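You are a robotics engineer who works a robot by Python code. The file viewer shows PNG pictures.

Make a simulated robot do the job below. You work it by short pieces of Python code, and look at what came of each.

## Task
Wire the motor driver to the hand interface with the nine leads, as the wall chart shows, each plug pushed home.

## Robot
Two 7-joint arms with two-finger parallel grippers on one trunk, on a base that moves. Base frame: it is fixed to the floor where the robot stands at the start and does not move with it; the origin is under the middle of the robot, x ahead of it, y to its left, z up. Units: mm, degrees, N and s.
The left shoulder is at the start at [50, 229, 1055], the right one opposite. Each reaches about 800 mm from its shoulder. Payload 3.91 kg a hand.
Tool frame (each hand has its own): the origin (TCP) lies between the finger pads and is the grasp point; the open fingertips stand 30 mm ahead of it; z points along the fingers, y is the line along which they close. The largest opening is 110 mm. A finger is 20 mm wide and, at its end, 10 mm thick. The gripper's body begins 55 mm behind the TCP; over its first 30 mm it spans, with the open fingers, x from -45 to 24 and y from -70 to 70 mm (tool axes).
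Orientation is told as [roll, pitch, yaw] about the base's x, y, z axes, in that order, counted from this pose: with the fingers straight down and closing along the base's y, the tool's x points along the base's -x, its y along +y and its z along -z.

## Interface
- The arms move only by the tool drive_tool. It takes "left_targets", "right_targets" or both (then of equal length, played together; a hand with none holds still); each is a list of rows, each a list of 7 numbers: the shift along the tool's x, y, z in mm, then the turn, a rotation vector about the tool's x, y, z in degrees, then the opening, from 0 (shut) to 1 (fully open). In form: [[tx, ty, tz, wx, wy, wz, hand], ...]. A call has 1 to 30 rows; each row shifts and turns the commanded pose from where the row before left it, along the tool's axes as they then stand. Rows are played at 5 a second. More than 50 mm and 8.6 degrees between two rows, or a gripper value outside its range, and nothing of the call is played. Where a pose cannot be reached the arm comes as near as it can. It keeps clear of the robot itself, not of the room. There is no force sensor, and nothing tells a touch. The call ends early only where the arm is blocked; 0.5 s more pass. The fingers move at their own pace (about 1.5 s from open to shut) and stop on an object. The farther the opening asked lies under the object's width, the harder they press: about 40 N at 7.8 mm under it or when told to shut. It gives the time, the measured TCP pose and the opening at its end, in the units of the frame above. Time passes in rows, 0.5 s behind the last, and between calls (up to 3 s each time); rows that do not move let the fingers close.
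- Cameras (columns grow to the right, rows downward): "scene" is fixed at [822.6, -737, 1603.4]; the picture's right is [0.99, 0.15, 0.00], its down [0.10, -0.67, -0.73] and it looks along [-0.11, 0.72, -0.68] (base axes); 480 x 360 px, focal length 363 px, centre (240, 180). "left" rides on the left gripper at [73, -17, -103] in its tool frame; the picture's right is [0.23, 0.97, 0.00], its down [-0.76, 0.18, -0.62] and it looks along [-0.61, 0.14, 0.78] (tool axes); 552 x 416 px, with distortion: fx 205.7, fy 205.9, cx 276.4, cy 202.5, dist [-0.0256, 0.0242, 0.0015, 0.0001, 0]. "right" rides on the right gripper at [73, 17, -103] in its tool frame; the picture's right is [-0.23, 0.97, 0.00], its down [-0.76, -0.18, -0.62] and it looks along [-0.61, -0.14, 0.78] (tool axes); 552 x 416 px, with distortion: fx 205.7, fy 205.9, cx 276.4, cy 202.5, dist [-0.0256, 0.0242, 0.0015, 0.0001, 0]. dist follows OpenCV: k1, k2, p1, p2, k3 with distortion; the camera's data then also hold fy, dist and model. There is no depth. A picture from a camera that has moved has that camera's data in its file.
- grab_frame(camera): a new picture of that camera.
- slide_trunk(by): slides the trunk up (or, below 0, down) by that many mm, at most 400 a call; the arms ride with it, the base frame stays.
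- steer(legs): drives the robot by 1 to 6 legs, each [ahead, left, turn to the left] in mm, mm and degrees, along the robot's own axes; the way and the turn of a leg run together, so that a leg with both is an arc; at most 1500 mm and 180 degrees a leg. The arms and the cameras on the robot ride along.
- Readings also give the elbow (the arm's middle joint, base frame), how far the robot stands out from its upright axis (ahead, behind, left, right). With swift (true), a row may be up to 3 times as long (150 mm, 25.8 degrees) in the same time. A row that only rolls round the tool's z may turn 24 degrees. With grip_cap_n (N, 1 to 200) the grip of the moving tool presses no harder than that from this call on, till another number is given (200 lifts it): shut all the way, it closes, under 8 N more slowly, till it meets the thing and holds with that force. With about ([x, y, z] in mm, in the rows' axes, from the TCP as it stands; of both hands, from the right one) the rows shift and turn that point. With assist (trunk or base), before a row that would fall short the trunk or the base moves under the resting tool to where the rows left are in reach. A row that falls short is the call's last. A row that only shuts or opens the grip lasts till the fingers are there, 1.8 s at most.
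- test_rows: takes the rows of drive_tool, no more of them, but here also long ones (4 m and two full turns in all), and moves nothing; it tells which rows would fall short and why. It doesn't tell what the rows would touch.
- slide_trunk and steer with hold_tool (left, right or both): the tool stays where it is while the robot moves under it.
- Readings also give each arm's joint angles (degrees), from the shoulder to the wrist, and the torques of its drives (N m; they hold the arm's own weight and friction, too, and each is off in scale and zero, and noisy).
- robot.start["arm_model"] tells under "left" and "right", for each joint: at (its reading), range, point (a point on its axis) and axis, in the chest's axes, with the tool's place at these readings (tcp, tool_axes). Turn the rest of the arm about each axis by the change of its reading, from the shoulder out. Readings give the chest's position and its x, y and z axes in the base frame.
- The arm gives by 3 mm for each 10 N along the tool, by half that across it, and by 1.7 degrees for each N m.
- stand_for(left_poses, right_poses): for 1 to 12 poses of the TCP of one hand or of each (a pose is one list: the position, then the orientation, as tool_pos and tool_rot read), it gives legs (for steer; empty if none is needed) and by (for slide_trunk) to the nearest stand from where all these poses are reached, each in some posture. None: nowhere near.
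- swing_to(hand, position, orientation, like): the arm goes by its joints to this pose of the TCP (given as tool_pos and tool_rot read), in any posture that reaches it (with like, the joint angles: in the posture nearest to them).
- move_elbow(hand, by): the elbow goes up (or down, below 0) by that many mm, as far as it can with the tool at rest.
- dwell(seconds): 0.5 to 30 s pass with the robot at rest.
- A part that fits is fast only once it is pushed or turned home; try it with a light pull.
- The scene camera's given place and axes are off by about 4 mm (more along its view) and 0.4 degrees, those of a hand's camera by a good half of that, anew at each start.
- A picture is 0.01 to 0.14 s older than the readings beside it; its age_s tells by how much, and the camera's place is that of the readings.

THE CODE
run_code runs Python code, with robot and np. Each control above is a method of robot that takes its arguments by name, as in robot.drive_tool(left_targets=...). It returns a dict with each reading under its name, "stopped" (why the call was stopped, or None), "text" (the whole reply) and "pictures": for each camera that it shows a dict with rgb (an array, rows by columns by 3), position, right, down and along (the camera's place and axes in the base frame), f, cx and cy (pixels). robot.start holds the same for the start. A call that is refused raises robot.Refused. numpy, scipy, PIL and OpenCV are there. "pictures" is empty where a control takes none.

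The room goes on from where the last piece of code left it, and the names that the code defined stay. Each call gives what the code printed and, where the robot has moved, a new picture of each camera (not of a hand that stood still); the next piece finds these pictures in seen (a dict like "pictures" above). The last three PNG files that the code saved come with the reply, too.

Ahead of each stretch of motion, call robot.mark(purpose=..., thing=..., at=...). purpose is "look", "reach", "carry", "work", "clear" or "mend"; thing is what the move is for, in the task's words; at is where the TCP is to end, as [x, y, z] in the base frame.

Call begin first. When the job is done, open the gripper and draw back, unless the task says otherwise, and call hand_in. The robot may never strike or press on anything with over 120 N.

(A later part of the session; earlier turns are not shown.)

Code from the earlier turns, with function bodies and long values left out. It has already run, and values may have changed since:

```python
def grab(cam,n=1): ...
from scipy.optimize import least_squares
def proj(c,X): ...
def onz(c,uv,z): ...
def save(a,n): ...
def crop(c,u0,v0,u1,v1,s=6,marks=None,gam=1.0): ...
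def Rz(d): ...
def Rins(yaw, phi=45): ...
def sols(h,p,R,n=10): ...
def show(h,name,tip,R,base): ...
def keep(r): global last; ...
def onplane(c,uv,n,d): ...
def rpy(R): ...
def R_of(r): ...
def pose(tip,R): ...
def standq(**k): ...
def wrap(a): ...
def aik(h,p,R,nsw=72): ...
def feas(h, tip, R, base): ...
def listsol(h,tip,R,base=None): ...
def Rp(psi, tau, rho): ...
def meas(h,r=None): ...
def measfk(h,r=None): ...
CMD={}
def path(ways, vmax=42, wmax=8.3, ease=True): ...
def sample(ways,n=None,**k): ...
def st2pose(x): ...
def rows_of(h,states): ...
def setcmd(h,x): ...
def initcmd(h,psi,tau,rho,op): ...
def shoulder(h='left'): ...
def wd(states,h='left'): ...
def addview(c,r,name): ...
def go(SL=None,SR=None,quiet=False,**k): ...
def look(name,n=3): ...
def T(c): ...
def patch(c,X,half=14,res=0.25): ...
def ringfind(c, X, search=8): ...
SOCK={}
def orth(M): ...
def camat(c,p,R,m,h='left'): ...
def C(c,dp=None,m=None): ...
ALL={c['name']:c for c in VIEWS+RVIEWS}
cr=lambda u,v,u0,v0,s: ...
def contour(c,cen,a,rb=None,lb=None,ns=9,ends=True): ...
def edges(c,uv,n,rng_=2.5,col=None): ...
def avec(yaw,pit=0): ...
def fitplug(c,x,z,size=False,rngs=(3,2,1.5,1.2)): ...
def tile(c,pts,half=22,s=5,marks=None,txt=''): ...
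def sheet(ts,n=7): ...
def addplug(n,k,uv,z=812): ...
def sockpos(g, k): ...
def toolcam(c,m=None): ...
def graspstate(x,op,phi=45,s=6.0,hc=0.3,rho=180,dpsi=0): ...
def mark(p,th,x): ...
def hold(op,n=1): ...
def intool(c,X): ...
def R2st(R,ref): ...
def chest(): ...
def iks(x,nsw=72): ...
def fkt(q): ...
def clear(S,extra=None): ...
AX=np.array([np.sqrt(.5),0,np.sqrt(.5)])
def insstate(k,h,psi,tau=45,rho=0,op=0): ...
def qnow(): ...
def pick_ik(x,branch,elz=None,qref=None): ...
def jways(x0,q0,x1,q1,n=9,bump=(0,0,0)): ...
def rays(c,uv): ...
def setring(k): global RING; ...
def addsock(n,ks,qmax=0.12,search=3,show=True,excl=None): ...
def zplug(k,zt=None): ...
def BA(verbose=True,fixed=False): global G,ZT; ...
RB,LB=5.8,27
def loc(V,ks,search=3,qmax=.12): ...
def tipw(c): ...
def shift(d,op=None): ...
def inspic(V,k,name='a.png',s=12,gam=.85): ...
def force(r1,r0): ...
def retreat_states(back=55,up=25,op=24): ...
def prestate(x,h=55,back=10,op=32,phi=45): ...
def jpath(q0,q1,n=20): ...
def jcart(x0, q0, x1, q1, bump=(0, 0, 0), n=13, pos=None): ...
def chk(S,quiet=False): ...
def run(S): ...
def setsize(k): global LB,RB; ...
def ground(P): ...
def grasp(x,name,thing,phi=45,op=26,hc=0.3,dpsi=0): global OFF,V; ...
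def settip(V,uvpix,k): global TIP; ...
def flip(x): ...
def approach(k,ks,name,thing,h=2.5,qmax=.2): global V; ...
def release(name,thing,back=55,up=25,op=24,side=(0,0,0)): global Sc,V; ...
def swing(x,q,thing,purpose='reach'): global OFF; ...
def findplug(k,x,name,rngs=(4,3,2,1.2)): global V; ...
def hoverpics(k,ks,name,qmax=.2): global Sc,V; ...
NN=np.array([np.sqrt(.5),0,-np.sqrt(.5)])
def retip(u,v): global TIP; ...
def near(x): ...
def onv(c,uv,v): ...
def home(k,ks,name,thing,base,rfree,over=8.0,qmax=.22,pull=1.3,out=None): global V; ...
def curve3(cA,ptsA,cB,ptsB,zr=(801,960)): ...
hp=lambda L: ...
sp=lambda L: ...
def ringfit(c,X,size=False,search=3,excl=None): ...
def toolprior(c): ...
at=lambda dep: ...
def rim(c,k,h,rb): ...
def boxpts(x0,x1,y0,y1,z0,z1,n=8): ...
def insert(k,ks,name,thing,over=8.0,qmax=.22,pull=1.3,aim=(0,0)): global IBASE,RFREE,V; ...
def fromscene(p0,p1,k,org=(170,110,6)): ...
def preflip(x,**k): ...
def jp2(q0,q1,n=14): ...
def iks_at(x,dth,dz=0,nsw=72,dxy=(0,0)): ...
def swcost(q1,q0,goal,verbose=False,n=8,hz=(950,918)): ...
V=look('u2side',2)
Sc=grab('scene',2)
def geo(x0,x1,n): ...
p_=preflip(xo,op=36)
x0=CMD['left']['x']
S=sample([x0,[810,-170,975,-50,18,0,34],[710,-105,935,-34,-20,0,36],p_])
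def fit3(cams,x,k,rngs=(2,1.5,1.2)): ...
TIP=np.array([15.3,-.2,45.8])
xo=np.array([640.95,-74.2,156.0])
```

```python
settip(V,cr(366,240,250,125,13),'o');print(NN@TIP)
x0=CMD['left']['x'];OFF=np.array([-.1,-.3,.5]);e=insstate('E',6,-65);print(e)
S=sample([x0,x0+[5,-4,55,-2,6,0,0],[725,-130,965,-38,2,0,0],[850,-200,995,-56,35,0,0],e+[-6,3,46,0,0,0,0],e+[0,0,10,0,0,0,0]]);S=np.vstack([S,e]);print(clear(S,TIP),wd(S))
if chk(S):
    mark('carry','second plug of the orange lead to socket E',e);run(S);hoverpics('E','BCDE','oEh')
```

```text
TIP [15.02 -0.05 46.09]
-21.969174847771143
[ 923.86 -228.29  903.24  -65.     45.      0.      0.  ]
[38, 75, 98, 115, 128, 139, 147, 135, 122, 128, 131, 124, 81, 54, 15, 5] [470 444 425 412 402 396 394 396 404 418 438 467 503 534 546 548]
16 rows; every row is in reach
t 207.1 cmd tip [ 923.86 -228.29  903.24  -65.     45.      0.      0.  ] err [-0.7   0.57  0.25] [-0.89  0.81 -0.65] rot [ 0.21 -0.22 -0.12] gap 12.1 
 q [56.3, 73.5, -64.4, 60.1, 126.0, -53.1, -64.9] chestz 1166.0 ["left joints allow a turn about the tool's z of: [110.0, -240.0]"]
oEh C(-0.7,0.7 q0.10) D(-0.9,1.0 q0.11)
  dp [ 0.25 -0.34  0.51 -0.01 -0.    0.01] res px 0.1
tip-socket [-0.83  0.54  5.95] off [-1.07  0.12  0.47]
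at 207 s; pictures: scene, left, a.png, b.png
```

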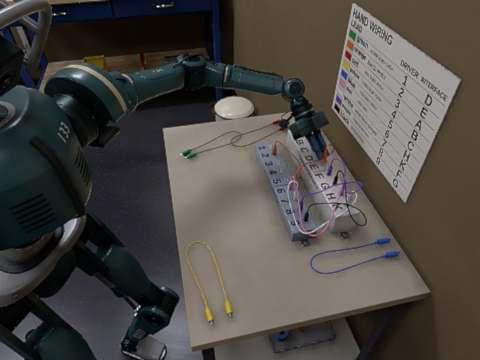

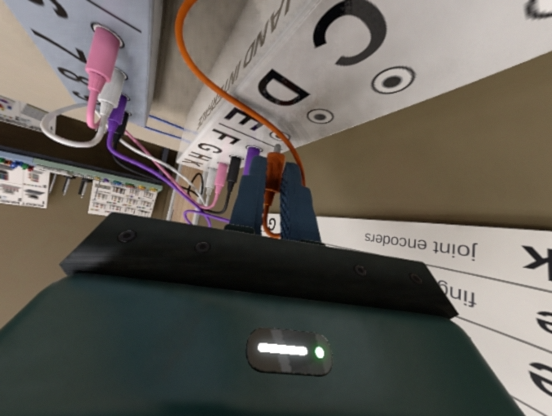

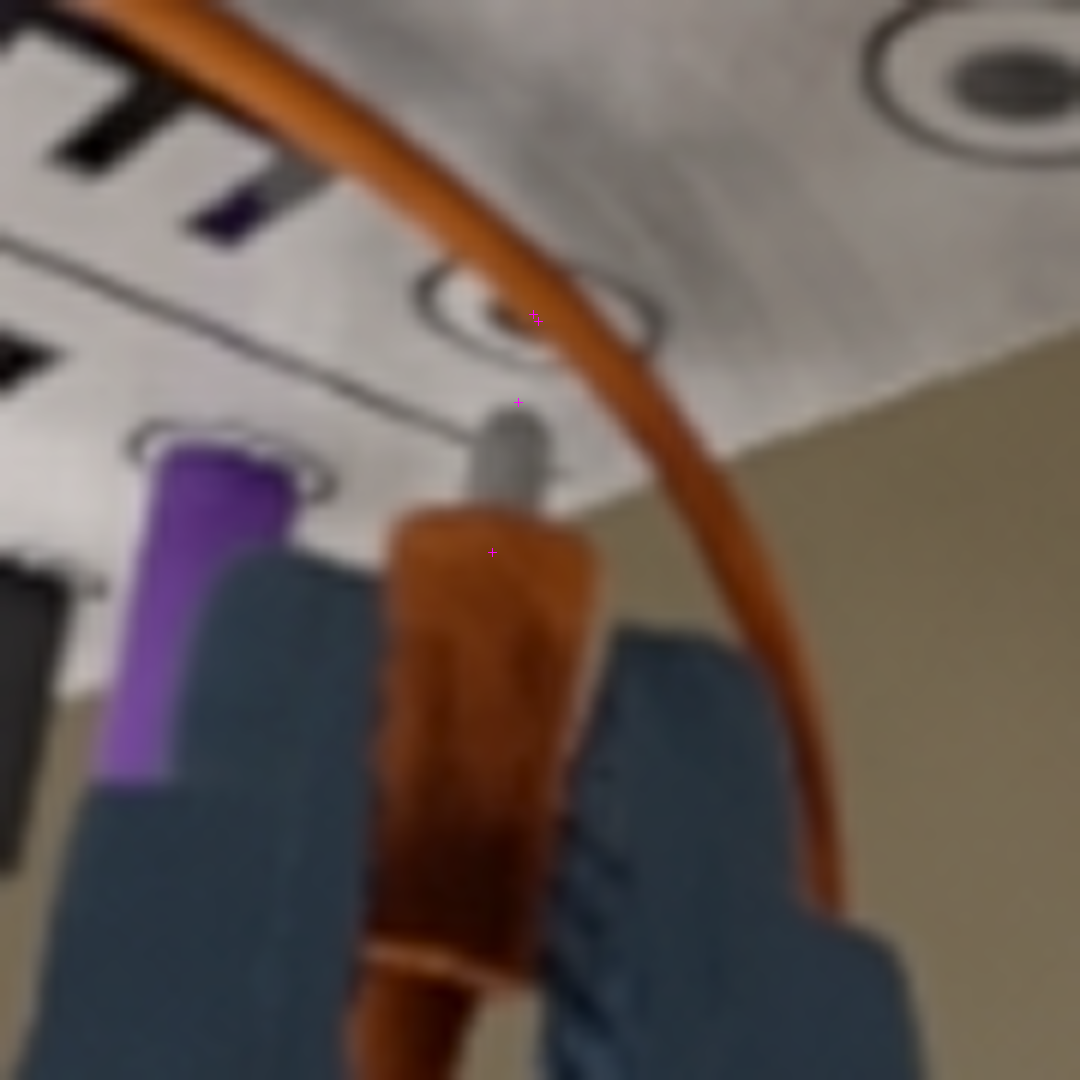

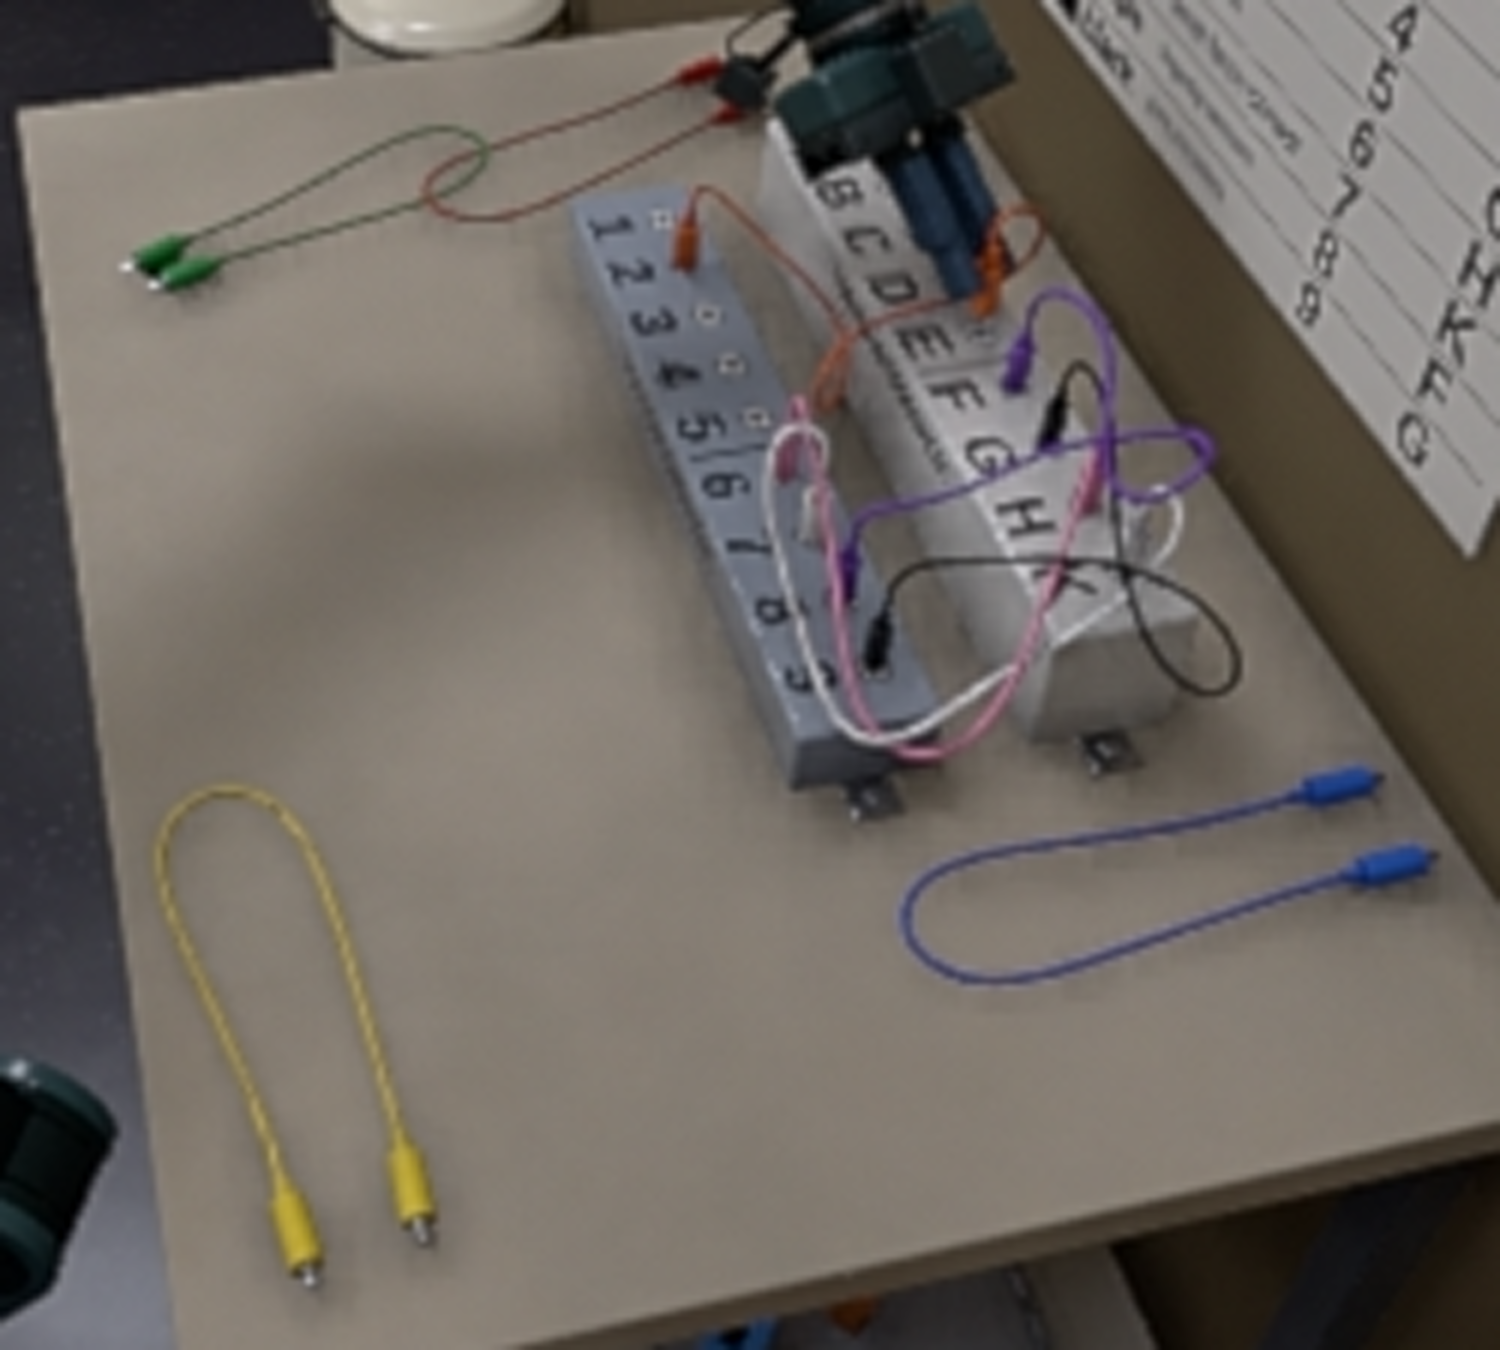

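```python
c=C(V);cs=C(Sc)
hp=[cr(*p,235,110,12) for p in [(160,10),(330,125),(470,228),(560,310),(650,410),(730,540),(790,690),(825,880)]]
sp=[cr(*p,160,110,6) for p in [(850,335),(880,318),(905,310),(930,305),(965,298),(1000,282),(1022,262),(1040,235),(1040,218),(1022,207)]]
```

```text
at 207 s; pictures: none, as the robot has not moved
```

```python
o_=curve3(c,hp,cs,sp,(860,980));print(SOCK['E'])
```

```text
[248. 110.] [[888, -209, 880]]
[262. 120.] [[898, -209, 881]]
[274. 129.] [[908, -210, 883]]
[281. 135.] [[915, -212, 884]]
[289. 144.] [[923, -213, 887]]
[295. 155.] [[931, -215, 891]]
[300. 167.] [[938, -216, 898]]
[303. 183.] [[945, -218, 908]]
[ 924.04 -229.3   875.74]
at 207 s; pictures: none, as the robot has not moved
```

```python
retip(518,404);print(tipw(C(V))-SOCK['E'])
insert('E','BCD','oE','orange plug in socket E',over=8.5)
```

```text
TIP [14.91 -0.01 45.98] perp -21.96917484777114 along 43.05778079560674
[-0.79  0.55  6.11]
t 208.0 cmd tip [ 924.66 -228.84  890.14  -65.     45.      0.      0.  ] err [-1.07  1.92  3.15] [-1.    0.87  5.39] rot [-0.03 -0.17  0.04] gap 12.0 
 q [55.2, 72.5, -64.0, 58.7, 126.7, -52.7, -66.3] chestz 1167.5 ["left joints allow a turn about the tool's z of: [110.0, -240.0]"]
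oEi C(-0.5,1.9 q0.11) D(-0.6,2.3 q0.14)
  dp [-0.15 -1.48  0.55 -0.    0.    0.  ] res px 0.02
IN [-0.12  0.1  -3.1 ] [ 2.97 -2.49 -6.27]
t 209.0 cmd tip [ 924.66 -228.84  878.64  -65.     45.      0.      0.  ] err [-0.68  1.55  8.45] [-1.58  1.65  7.96] rot [-0.39 -0.34 -0.06] gap 12.0 
 q [53.9, 71.8, -63.5, 57.7, 127.8, -52.2, -67.8] chestz 1166.3 ["left joints allow a turn about the tool's z of: [100.0, -250.0]"]
oEs C(-0.2,1.2 q0.11) D(-0.4,1.4 q0.19)
  dp [ 0.13 -1.05  0.15 -0.02 -0.    0.02] res px 0.1
PRESS [ 0.19 -0.22 -9.83] [  3.97  -2.63 -12.25]
t 209.6 cmd tip [ 924.66 -228.84  888.44  -65.     45.      0.      0.  ] err [-0.36  0.99 -1.05] [ 0.2   1.23 -0.19] rot [ 0.39  0.1  -0.03] gap 12.0 
 q [54.6, 72.0, -63.7, 58.3, 126.4, -52.6, -66.5] chestz 1166.4 ["left joints allow a turn about the tool's z of: [110.0, -240.0]"]
oEp C(-1.5,1.8 q0.13) D(-1.8,2.7 q0.20)
  dp [ 0.19 -0.95  1.05 -0.02 -0.    0.02] res px 0.16
PULL [-0.01  0.03 -9.93] [ 0.4  -0.61  1.95]
at 210 s; pictures: scene, left, a.png
```

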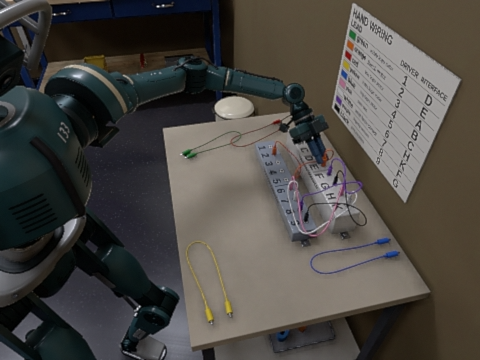

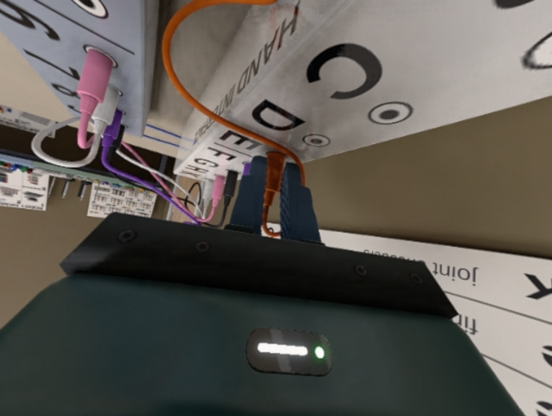

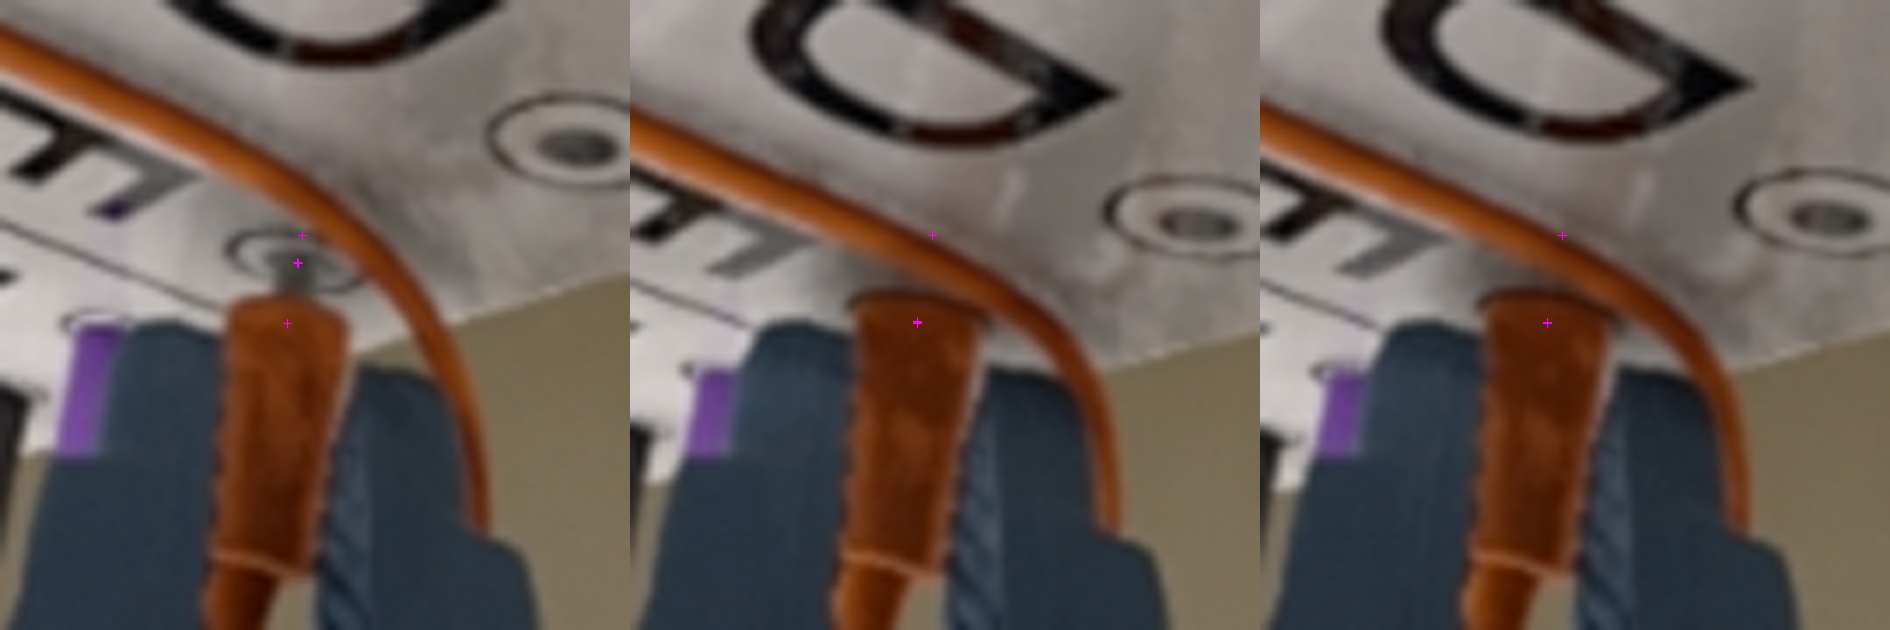

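```python
release('oEr','orange plug in socket E',back=60,up=30,op=24)
c=loc(V,'BCD',qmax=.22)
m=np.vstack([rim(c,k,27,5.7) for k in 'FGHK']+[rim(c,k,0,5.7) for k in 'FGHK']+[rim(c,'E',h,6.8) for h in (0,27)])
save(crop(V,215,85,315,175,11,m,.6),'c.png')
```

```text
t 211.2 cmd tip [ 906.73 -190.39  960.86  -65.     45.      0.     32.  ] err [ 0.44 -0.18 -0.08] [-0.08  0.34  0.94] rot [0.12 0.21 0.26] gap 31.4 
 q [57.2, 81.5, -60.1, 65.7, 125.5, -59.4, -61.5] chestz 1166.7 ["left joints allow a turn about the tool's z of: [110.0, -230.0]"]
oEr C(0.3,1.8 q0.09) D(0.3,2.1 q0.09)
  dp [-0.73 -1.42  0.62 -0.02  0.01 -0.01] res px 0.06
at 211 s; pictures: scene, left, b.png, a.png, c.png
```

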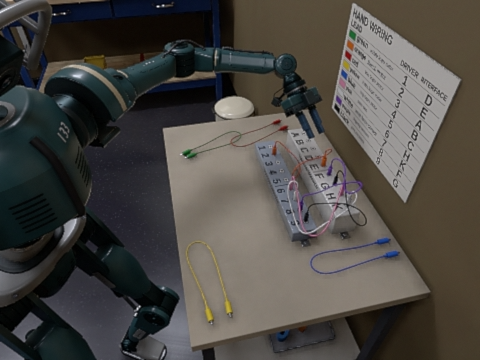

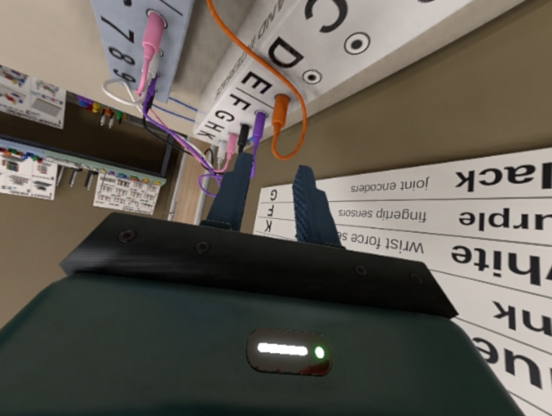

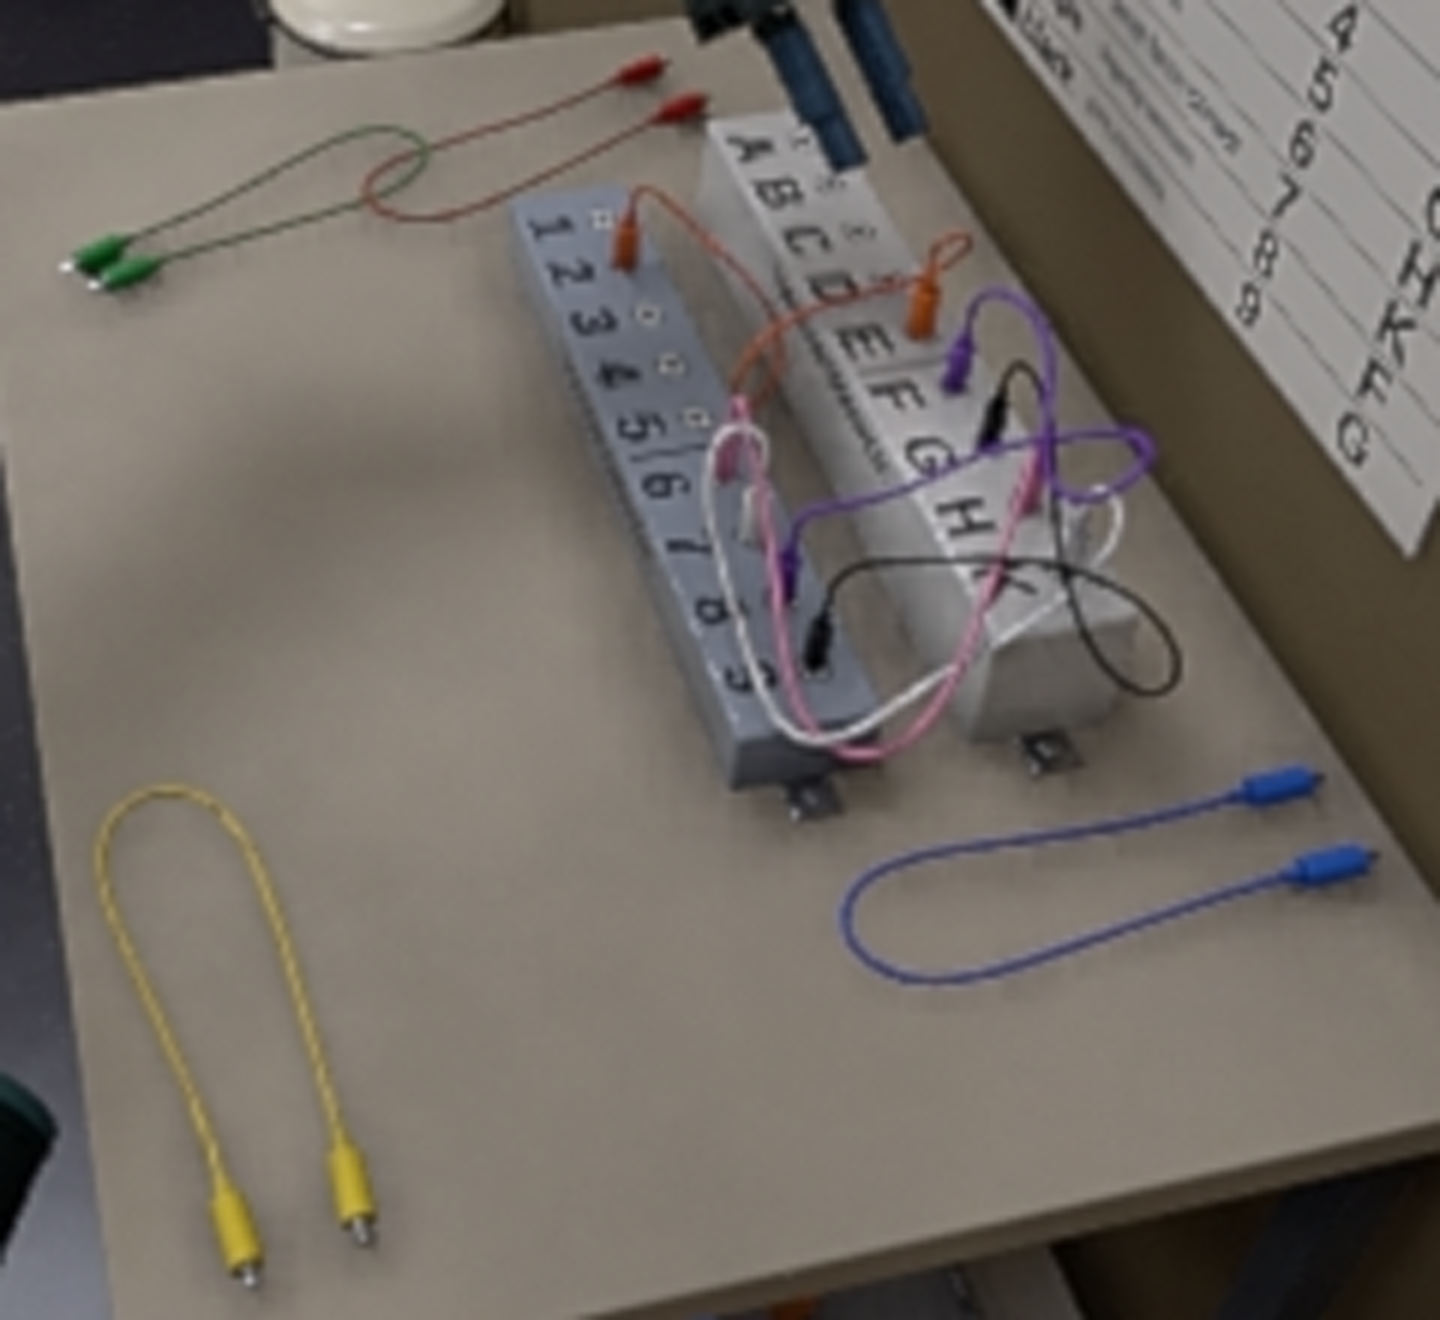

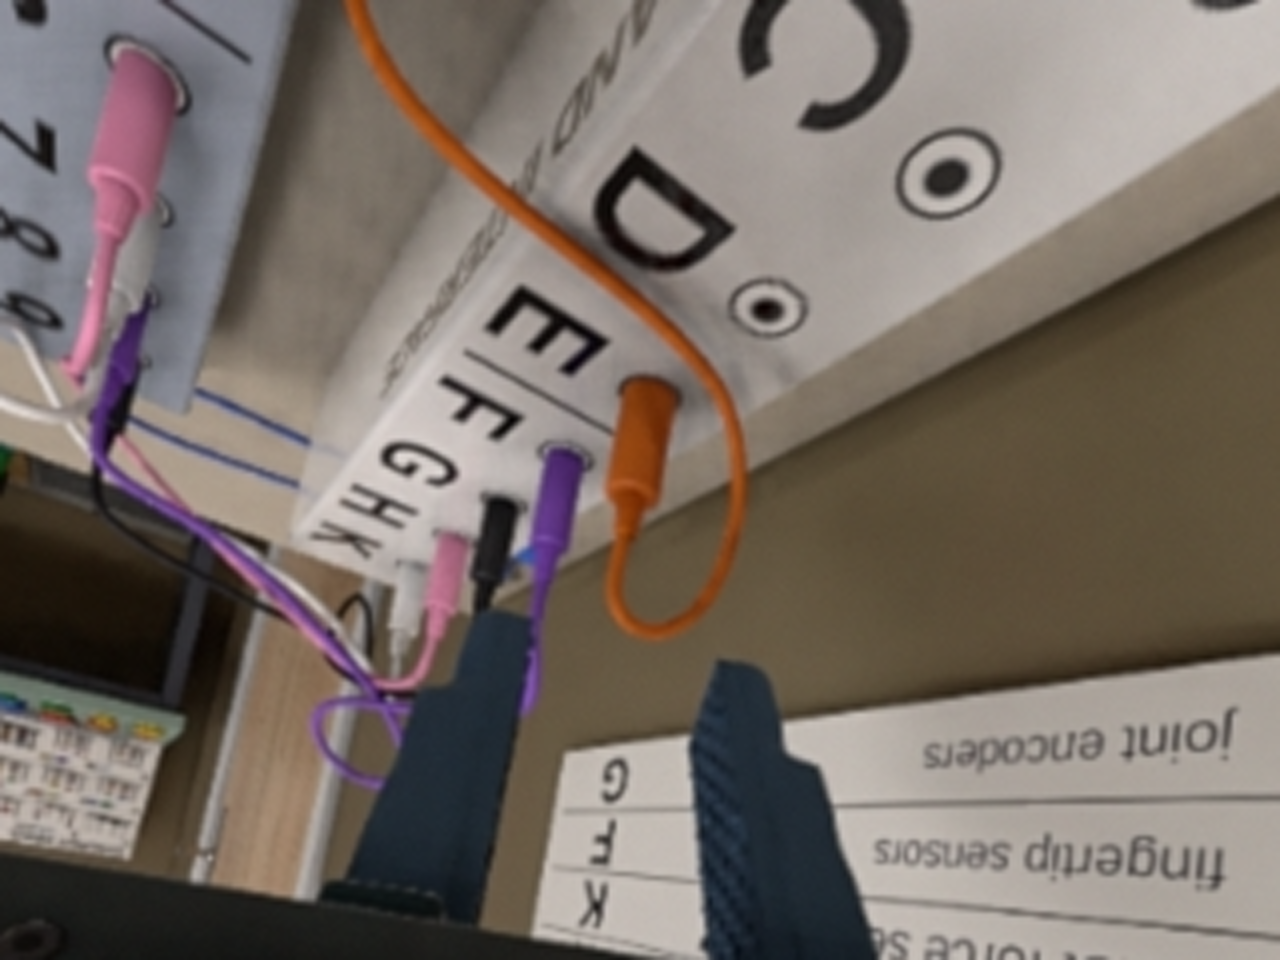

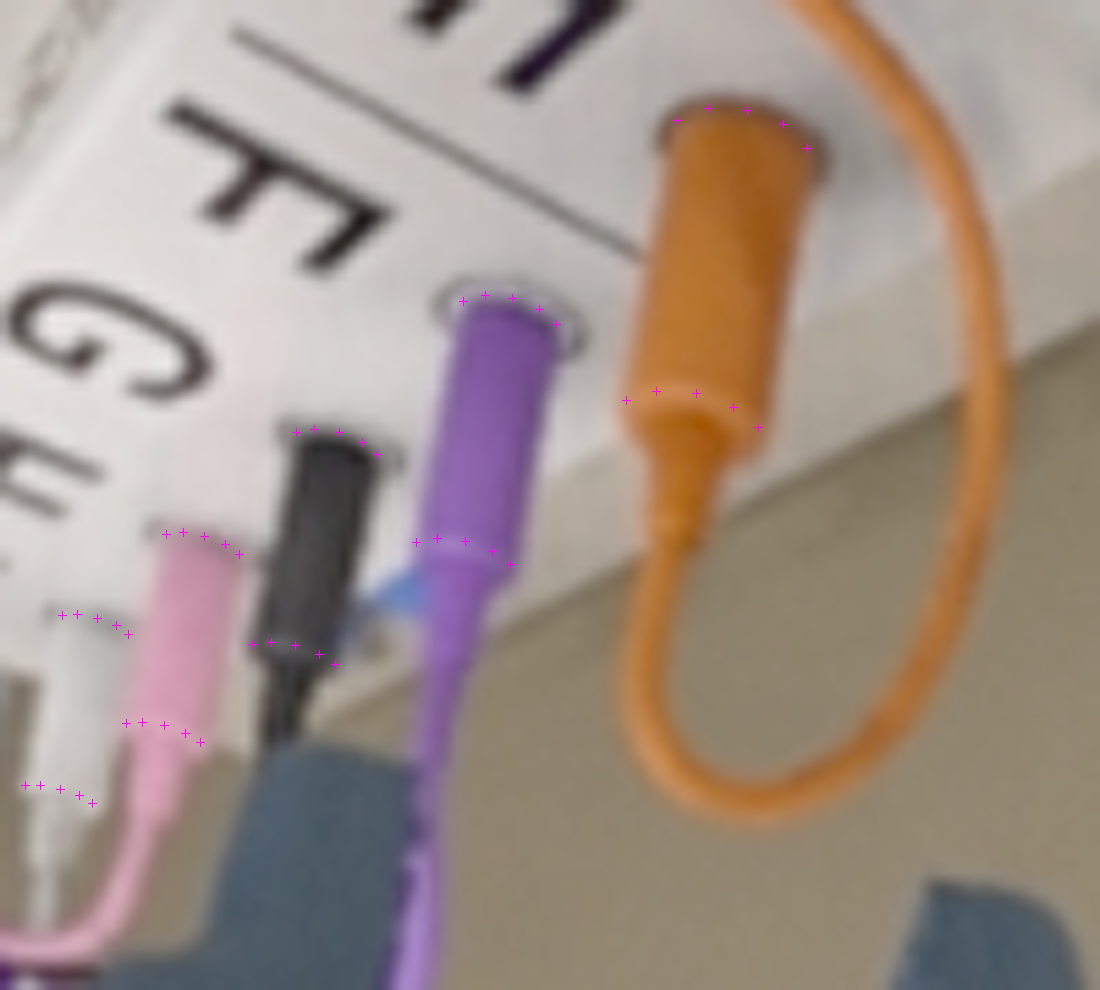

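```python
setsize('g');G_={}
for nm,pts in (('o2pre',((297,68,310,91),(311,56,327,78))),('o2g',((314,30,331,62),(333,14,352,44)))):
    v_=ALL[nm];c=C(v_);m=[]
    for i,q in enumerate(pts):
        a=onz(c,q[:2],zplug('g'));b=onz(c,q[2:],zplug('g'));x=np.r_[(a+b)[:2]/2,np.degrees(np.arctan2(*(a-b)[1::-1]))]
        x,res,g=fitplug(c,x,zplug('g'),False,(4,3,2,1.2));print(nm,i,x,res);G_[i]=x;m.append(contour(c,np.r_[x[:2],zplug('g')],avec(x[2]))[0])
    if nm=='o2pre':a1=crop(v_,275,35,355,115,10,np.vstack(m),.8)
    else:a2=crop(v_,295,0,375,80,10,np.vstack(m),.8)
save(np.hstack([a1,a2]),'a.png')
n=avec(G_[1][2]+90)[:2];d=G_[0][:2]-G_[1][:2];print('lateral',d@n,'along',d@avec(G_[1][2])[:2])
c=C(ALL['o2g'])
for px in [(415,208),(393,245),(465,247),(484,215),(440,165),(385,160),(520,335)]:print(px,onz(c,px,803).round())
```

```text
o2pre 0 [ 545.18   -7.55 -158.76] 0.01775546041312893
o2pre 1 [ 531.79   14.78 -153.63] 0.08621685944431126
o2g 0 [ 545.17   -6.58 -158.93] 0.07471140920765612
o2g 1 [ 531.94   15.61 -154.06] 0.06535643187133638
lateral 25.74357187317232 along -2.189557605645661
(415, 208) [695.  39. 803.]
(393, 245) [719.  10. 803.]
(465, 247) [739.  76. 803.]
(484, 215) [717. 105. 803.]
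(440, 165) [665.  77. 803.]
(385, 160) [649.  25. 803.]
(520, 335) [818.  97. 803.]
at 211 s; pictures: a.png
```

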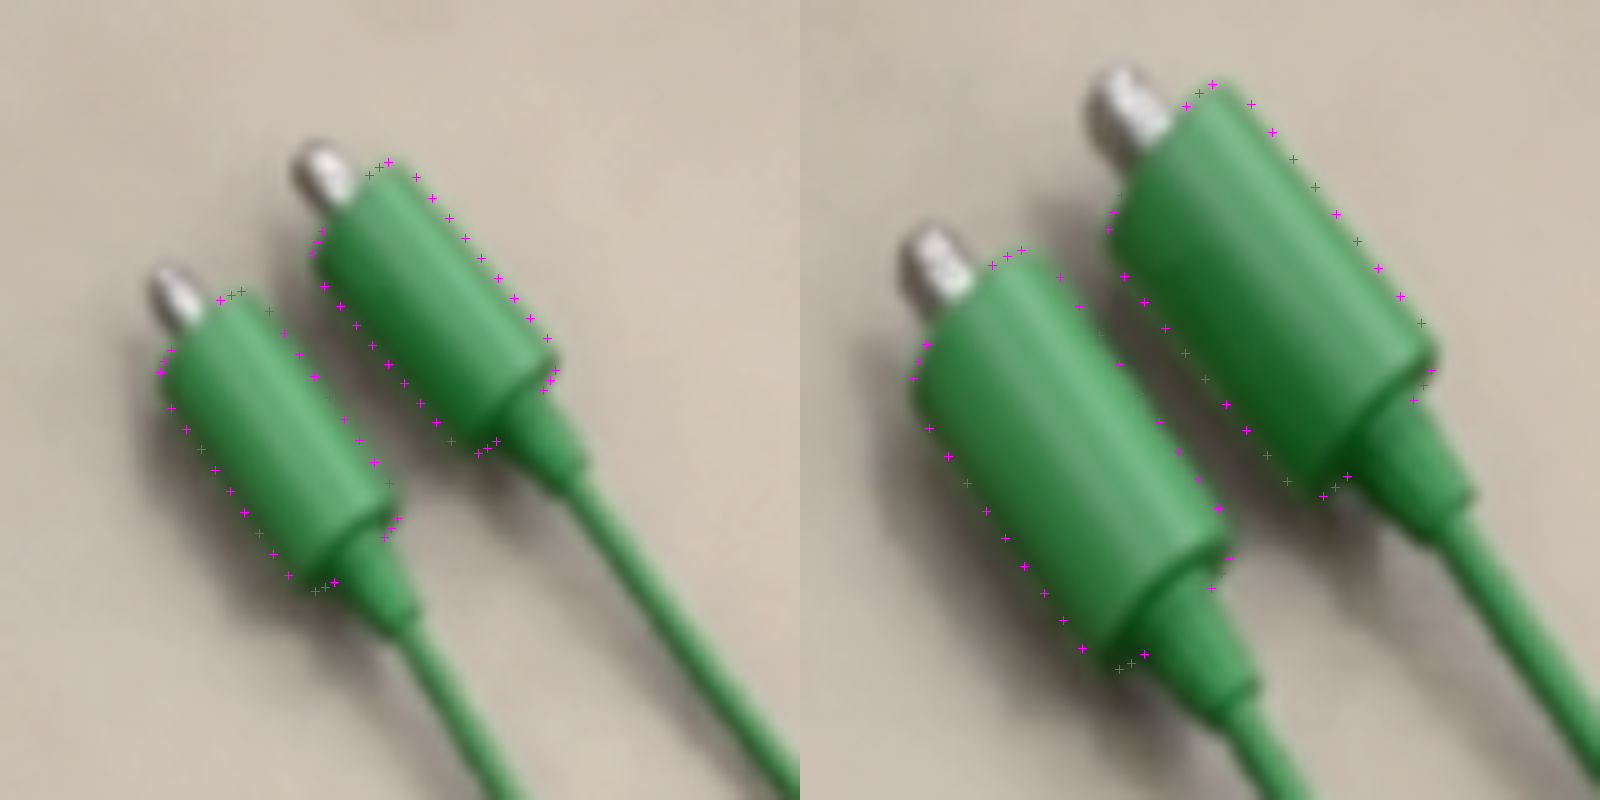

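```python
xg=np.array([531.8,15.0,-153.8]);OFF=np.array([-.4,0,.8]);p_=preflip(xg,op=22,h=50);nl=avec(xg[2]-90);print(nl);p_[:3]+=3*nl;print(p_);x0=CMD['left']['x']
S=sample([x0,[790,-95,975,-38,22,0,28],[640,-5,935,5,-18,0,22],p_]);print(clear(S),wd(S))
if chk(np.vstack([S,p_+[-9,-4,-50,0,0,0,0]])):
    mark('reach','first plug of the green lead',p_);go(S);xg=findplug('g',xg,'g1pre',(3,2,1.2))
```

```text
[-0.44  0.9   0.  ]
[538.89  21.63 857.48  26.2  -45.     0.    22.  ]
[84, 124, 128, 130, 131, 134, 166, 162, 155, 147, 138, 128, 113, 94, 72, 49] [500 471 448 430 418 410 407 408 411 417 424 432 441 453 466 483]
17 rows; every row is in reach
t 214.9 cmd tip [538.89  21.63 857.48  26.2  -45.     0.    22.  ] err [ 0.51 -0.84  1.31] [0.67 0.46 1.32] rot [-0.03  0.21  0.13] gap 22.0 
 q [39.2, 106.6, -89.7, 82.9, 133.1, -87.8, 17.1] chestz 1165.4 ["left joints allow a turn about the tool's z of: [190.0, -160.0]"]
[ 531.76   15.   -152.59] 0.19740975707524028 sized [ 531.68   15.06 -152.62    6.49   27.29] 0.07618320953510271 off [0.24 0.03 0.48]
at 215 s; pictures: scene, left, a.png
```

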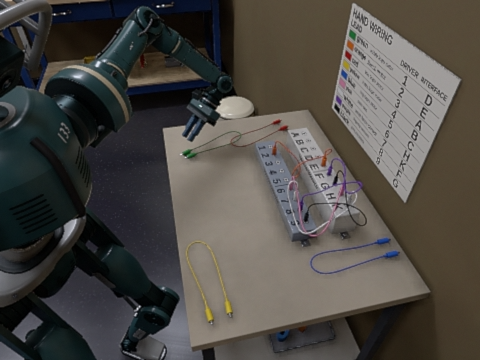

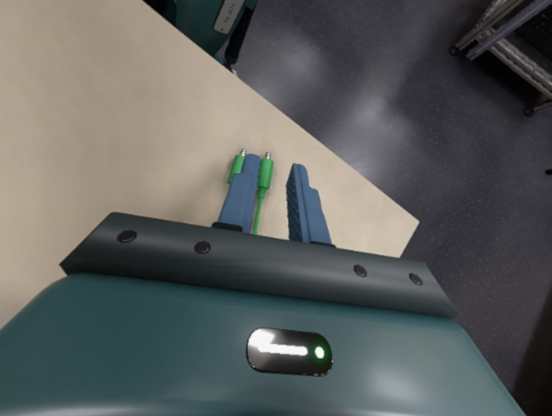

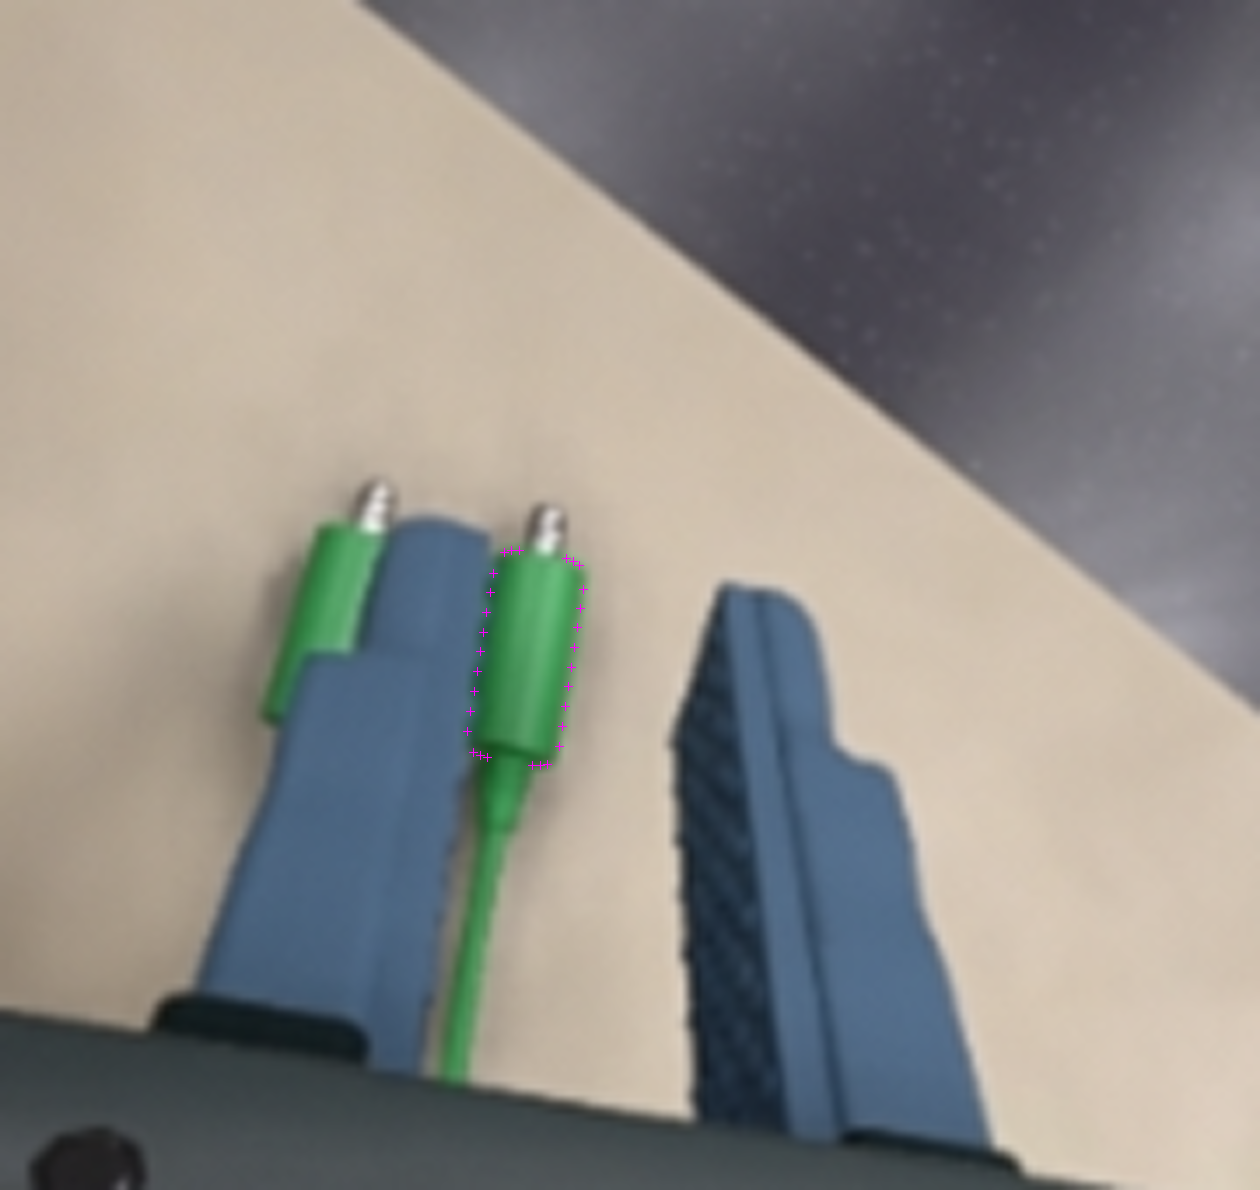

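```python
xg=np.array([531.75,15.0,-153.6]);OFF=C(V)['tp']-CMD['left']['p'];gs=near(graspstate(xg,22,hc=.3));gs[:3]+=3*nl
S=sample([CMD['left']['x'],gs+[0,0,16,0,0,0,0]],vmax=22);mark('reach','first plug of the green lead',gs);go(S)
V=look('g1mid',2);c=C(V);x1,res,g=fitplug(c,xg,zplug('g'),False,(2,1.2));print(x1,res,'off',c['tp']-CMD['left']['p'])
tipc=c['tp']+30*c['tR'][:,2];print('lateral of hand centre from plug',(tipc[:2]-x1[:2])@nl[:2],last['left_finger_gap'])
save(crop(V,220,120,320,215,12,contour(c,np.r_[x1[:2],zplug('g')],avec(x1[2]))[0],.8),'a.png')
```

```text
t 215.7 cmd tip [529.23  17.18 823.79  26.4  -45.     0.    22.  ] err [0.32 0.91 0.39] [0.76 0.33 0.4 ] rot [-0.  -0.  -0.1] gap 22.0 
 q [38.0, 103.3, -93.6, 82.3, 134.2, -82.2, 15.5] chestz 1165.3 ["left joints allow a turn about the tool's z of: [190.0, -160.0]"]
[ 532.19   15.86 -152.79] 0.15622427296920355 off [ 0.39  1.05 -0.03]
lateral of hand centre from plug 3.3058620946075 22.0
at 216 s; pictures: scene, left, a.png
```

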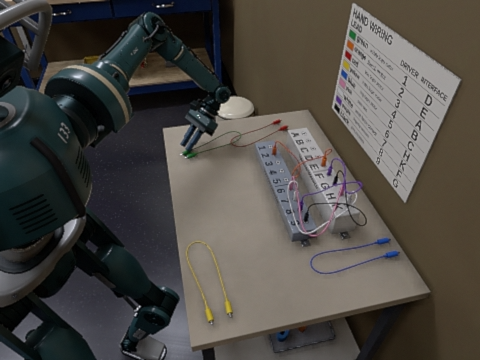

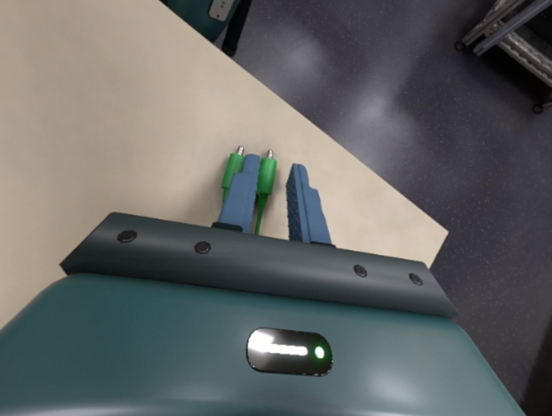

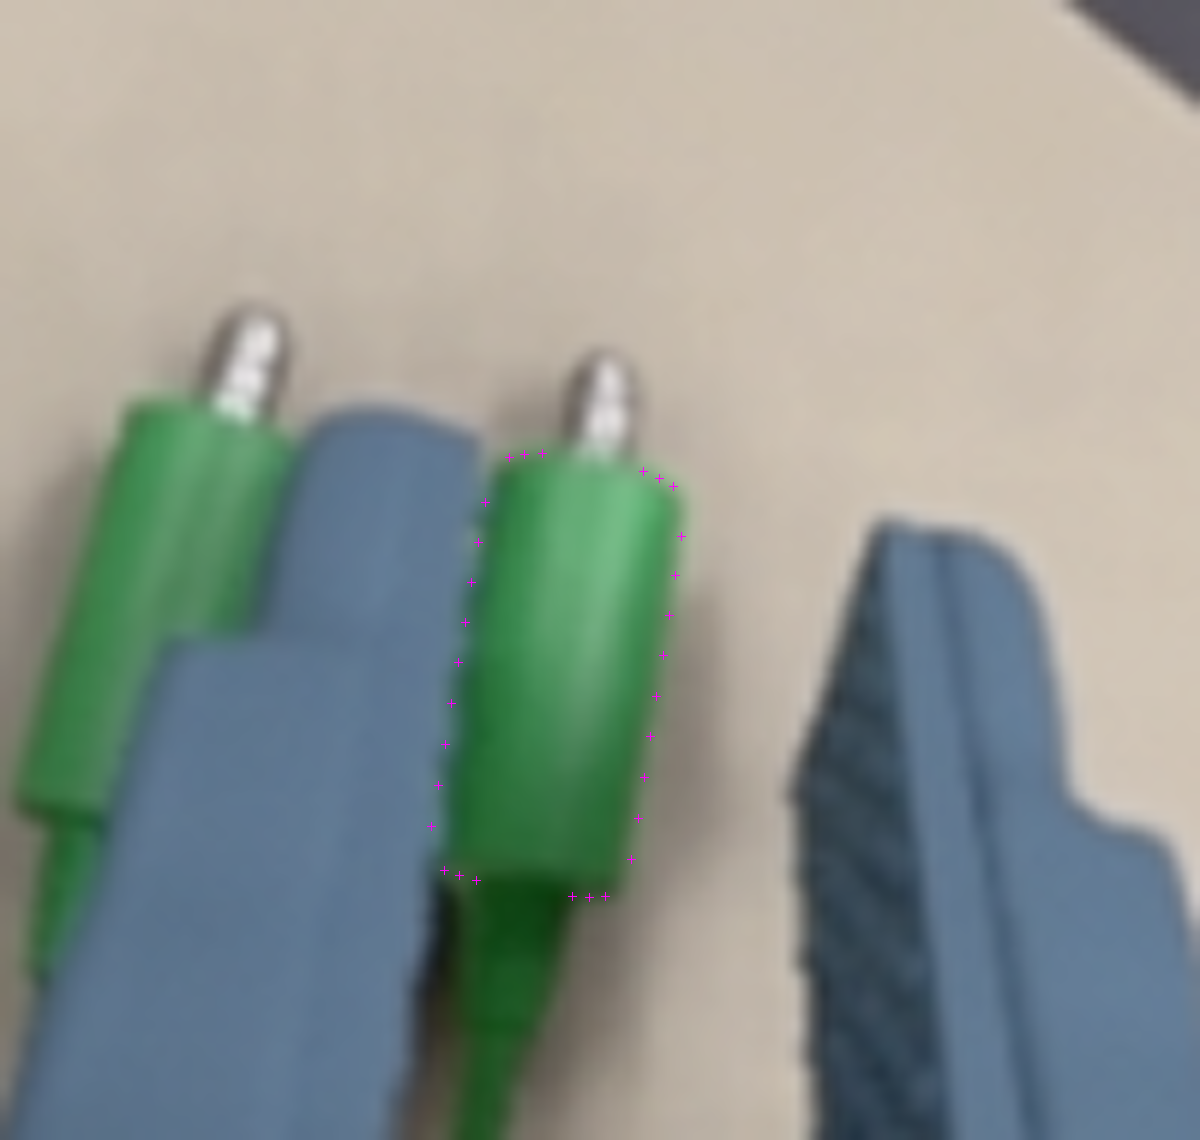

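```python
LP=10.;TIP=np.array([15.3,-.2,45.8]);setsize('g')
g2=gs.copy();g2[:3]+=-0.7*nl+[0,0,.3];sh=g2.copy();sh[6]=0
go(np.array([g2+[0,0,8,0,0,0,0],g2+[0,0,2,0,0,0,0],g2,sh]));V=look('g1g');ALL['g1g']=V;c=C(V);print('off',c['tp']-CMD['left']['p'])
tc=toolcam(V);m=np.vstack([proj(tc,[TIP]),contour(tc,TIP-(LP+LB/2)*AX,AX)[0]]);save(crop(V,250,125,305,215,13,m,.8),'a.png')
```

```text
t 217.1 cmd tip [529.54  16.55 808.09  26.4  -45.     0.     0.  ] err [0.92 1.39 0.39] [0.65 1.43 0.7 ] rot [ 0.06  0.03 -0.17] gap 12.0 
 q [37.4, 101.0, -94.9, 80.3, 134.9, -80.7, 14.4] chestz 1165.3 ["left joints allow a turn about the tool's z of: [190.0, -160.0]"]
off [-0.18  1.68 -0.32]
at 217 s; pictures: scene, left, a.png
```

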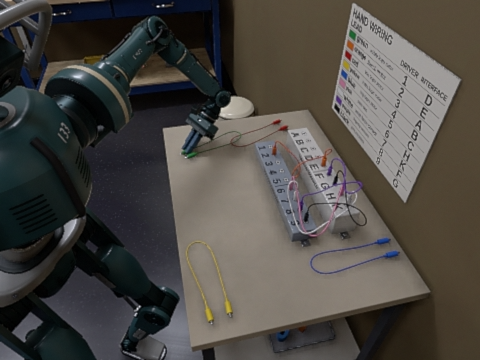

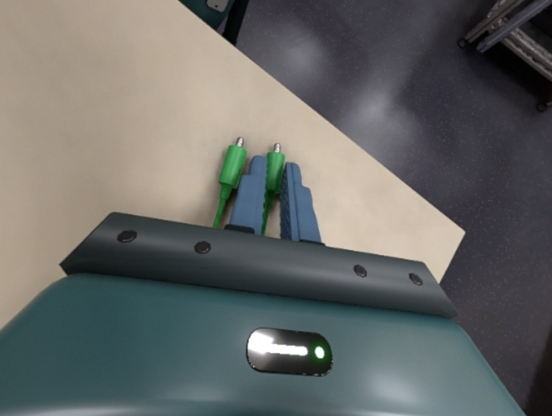

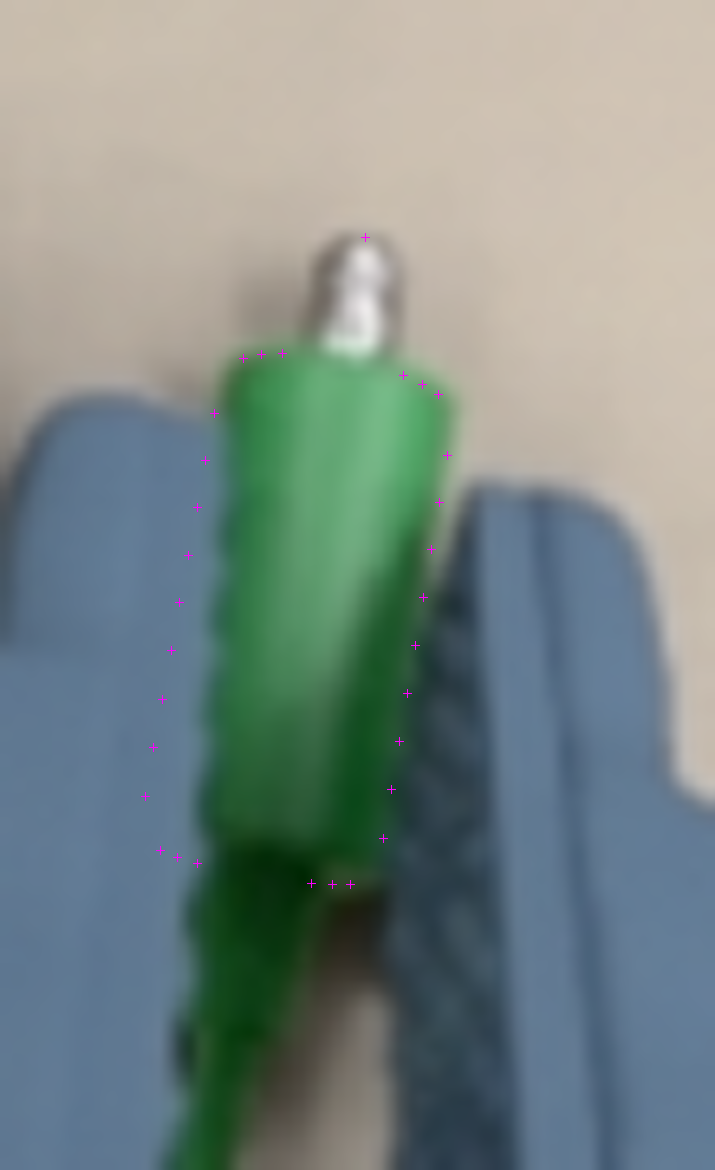

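```python
settip(V,cr(365,234,250,125,13),'g');print(NN@TIP)
x0=CMD['left']['x']
S=sample([x0,x0+[6,4,55,0,2,0,0],[590,45,960,18,-33,0,0],[675,70,1065,6,-14,0,0],[712,70,1180,-4,8,0,0],[700,55,1250,-8,14,0,0]],vmax=32);print(clear(S,TIP),wd(S))
if chk(S):
    mark('carry','green lead',S[-1]);run(S);Sc=grab('scene',1);save(crop(Sc,150,0,350,200,7),'b.png')
```

```text
TIP [15.5  -0.22 45.75]
-21.390954244323723
[30, 61, 89, 115, 140, 166, 187, 208, 231, 256, 283, 311, 341, 371, 401, 430] [478 469 466 467 470 475 482 491 497 500 500 500 502 506 509 512]
16 rows; every row is in reach
t 220.8 cmd tip [ 700.   55. 1250.   -8.   14.    0.    0.] err [ 0.05 -0.13  0.79] [ 0.28 -0.12  0.8 ] rot [0.01 0.1  0.  ] gap 12.0 
 q [39.9, 126.6, -22.1, 73.5, 114.0, -104.7, -5.2] chestz 1165.4 ["left joints allow a turn about the tool's z of: [170.0, -190.0]"]
at 222 s; pictures: scene, left, b.png
```

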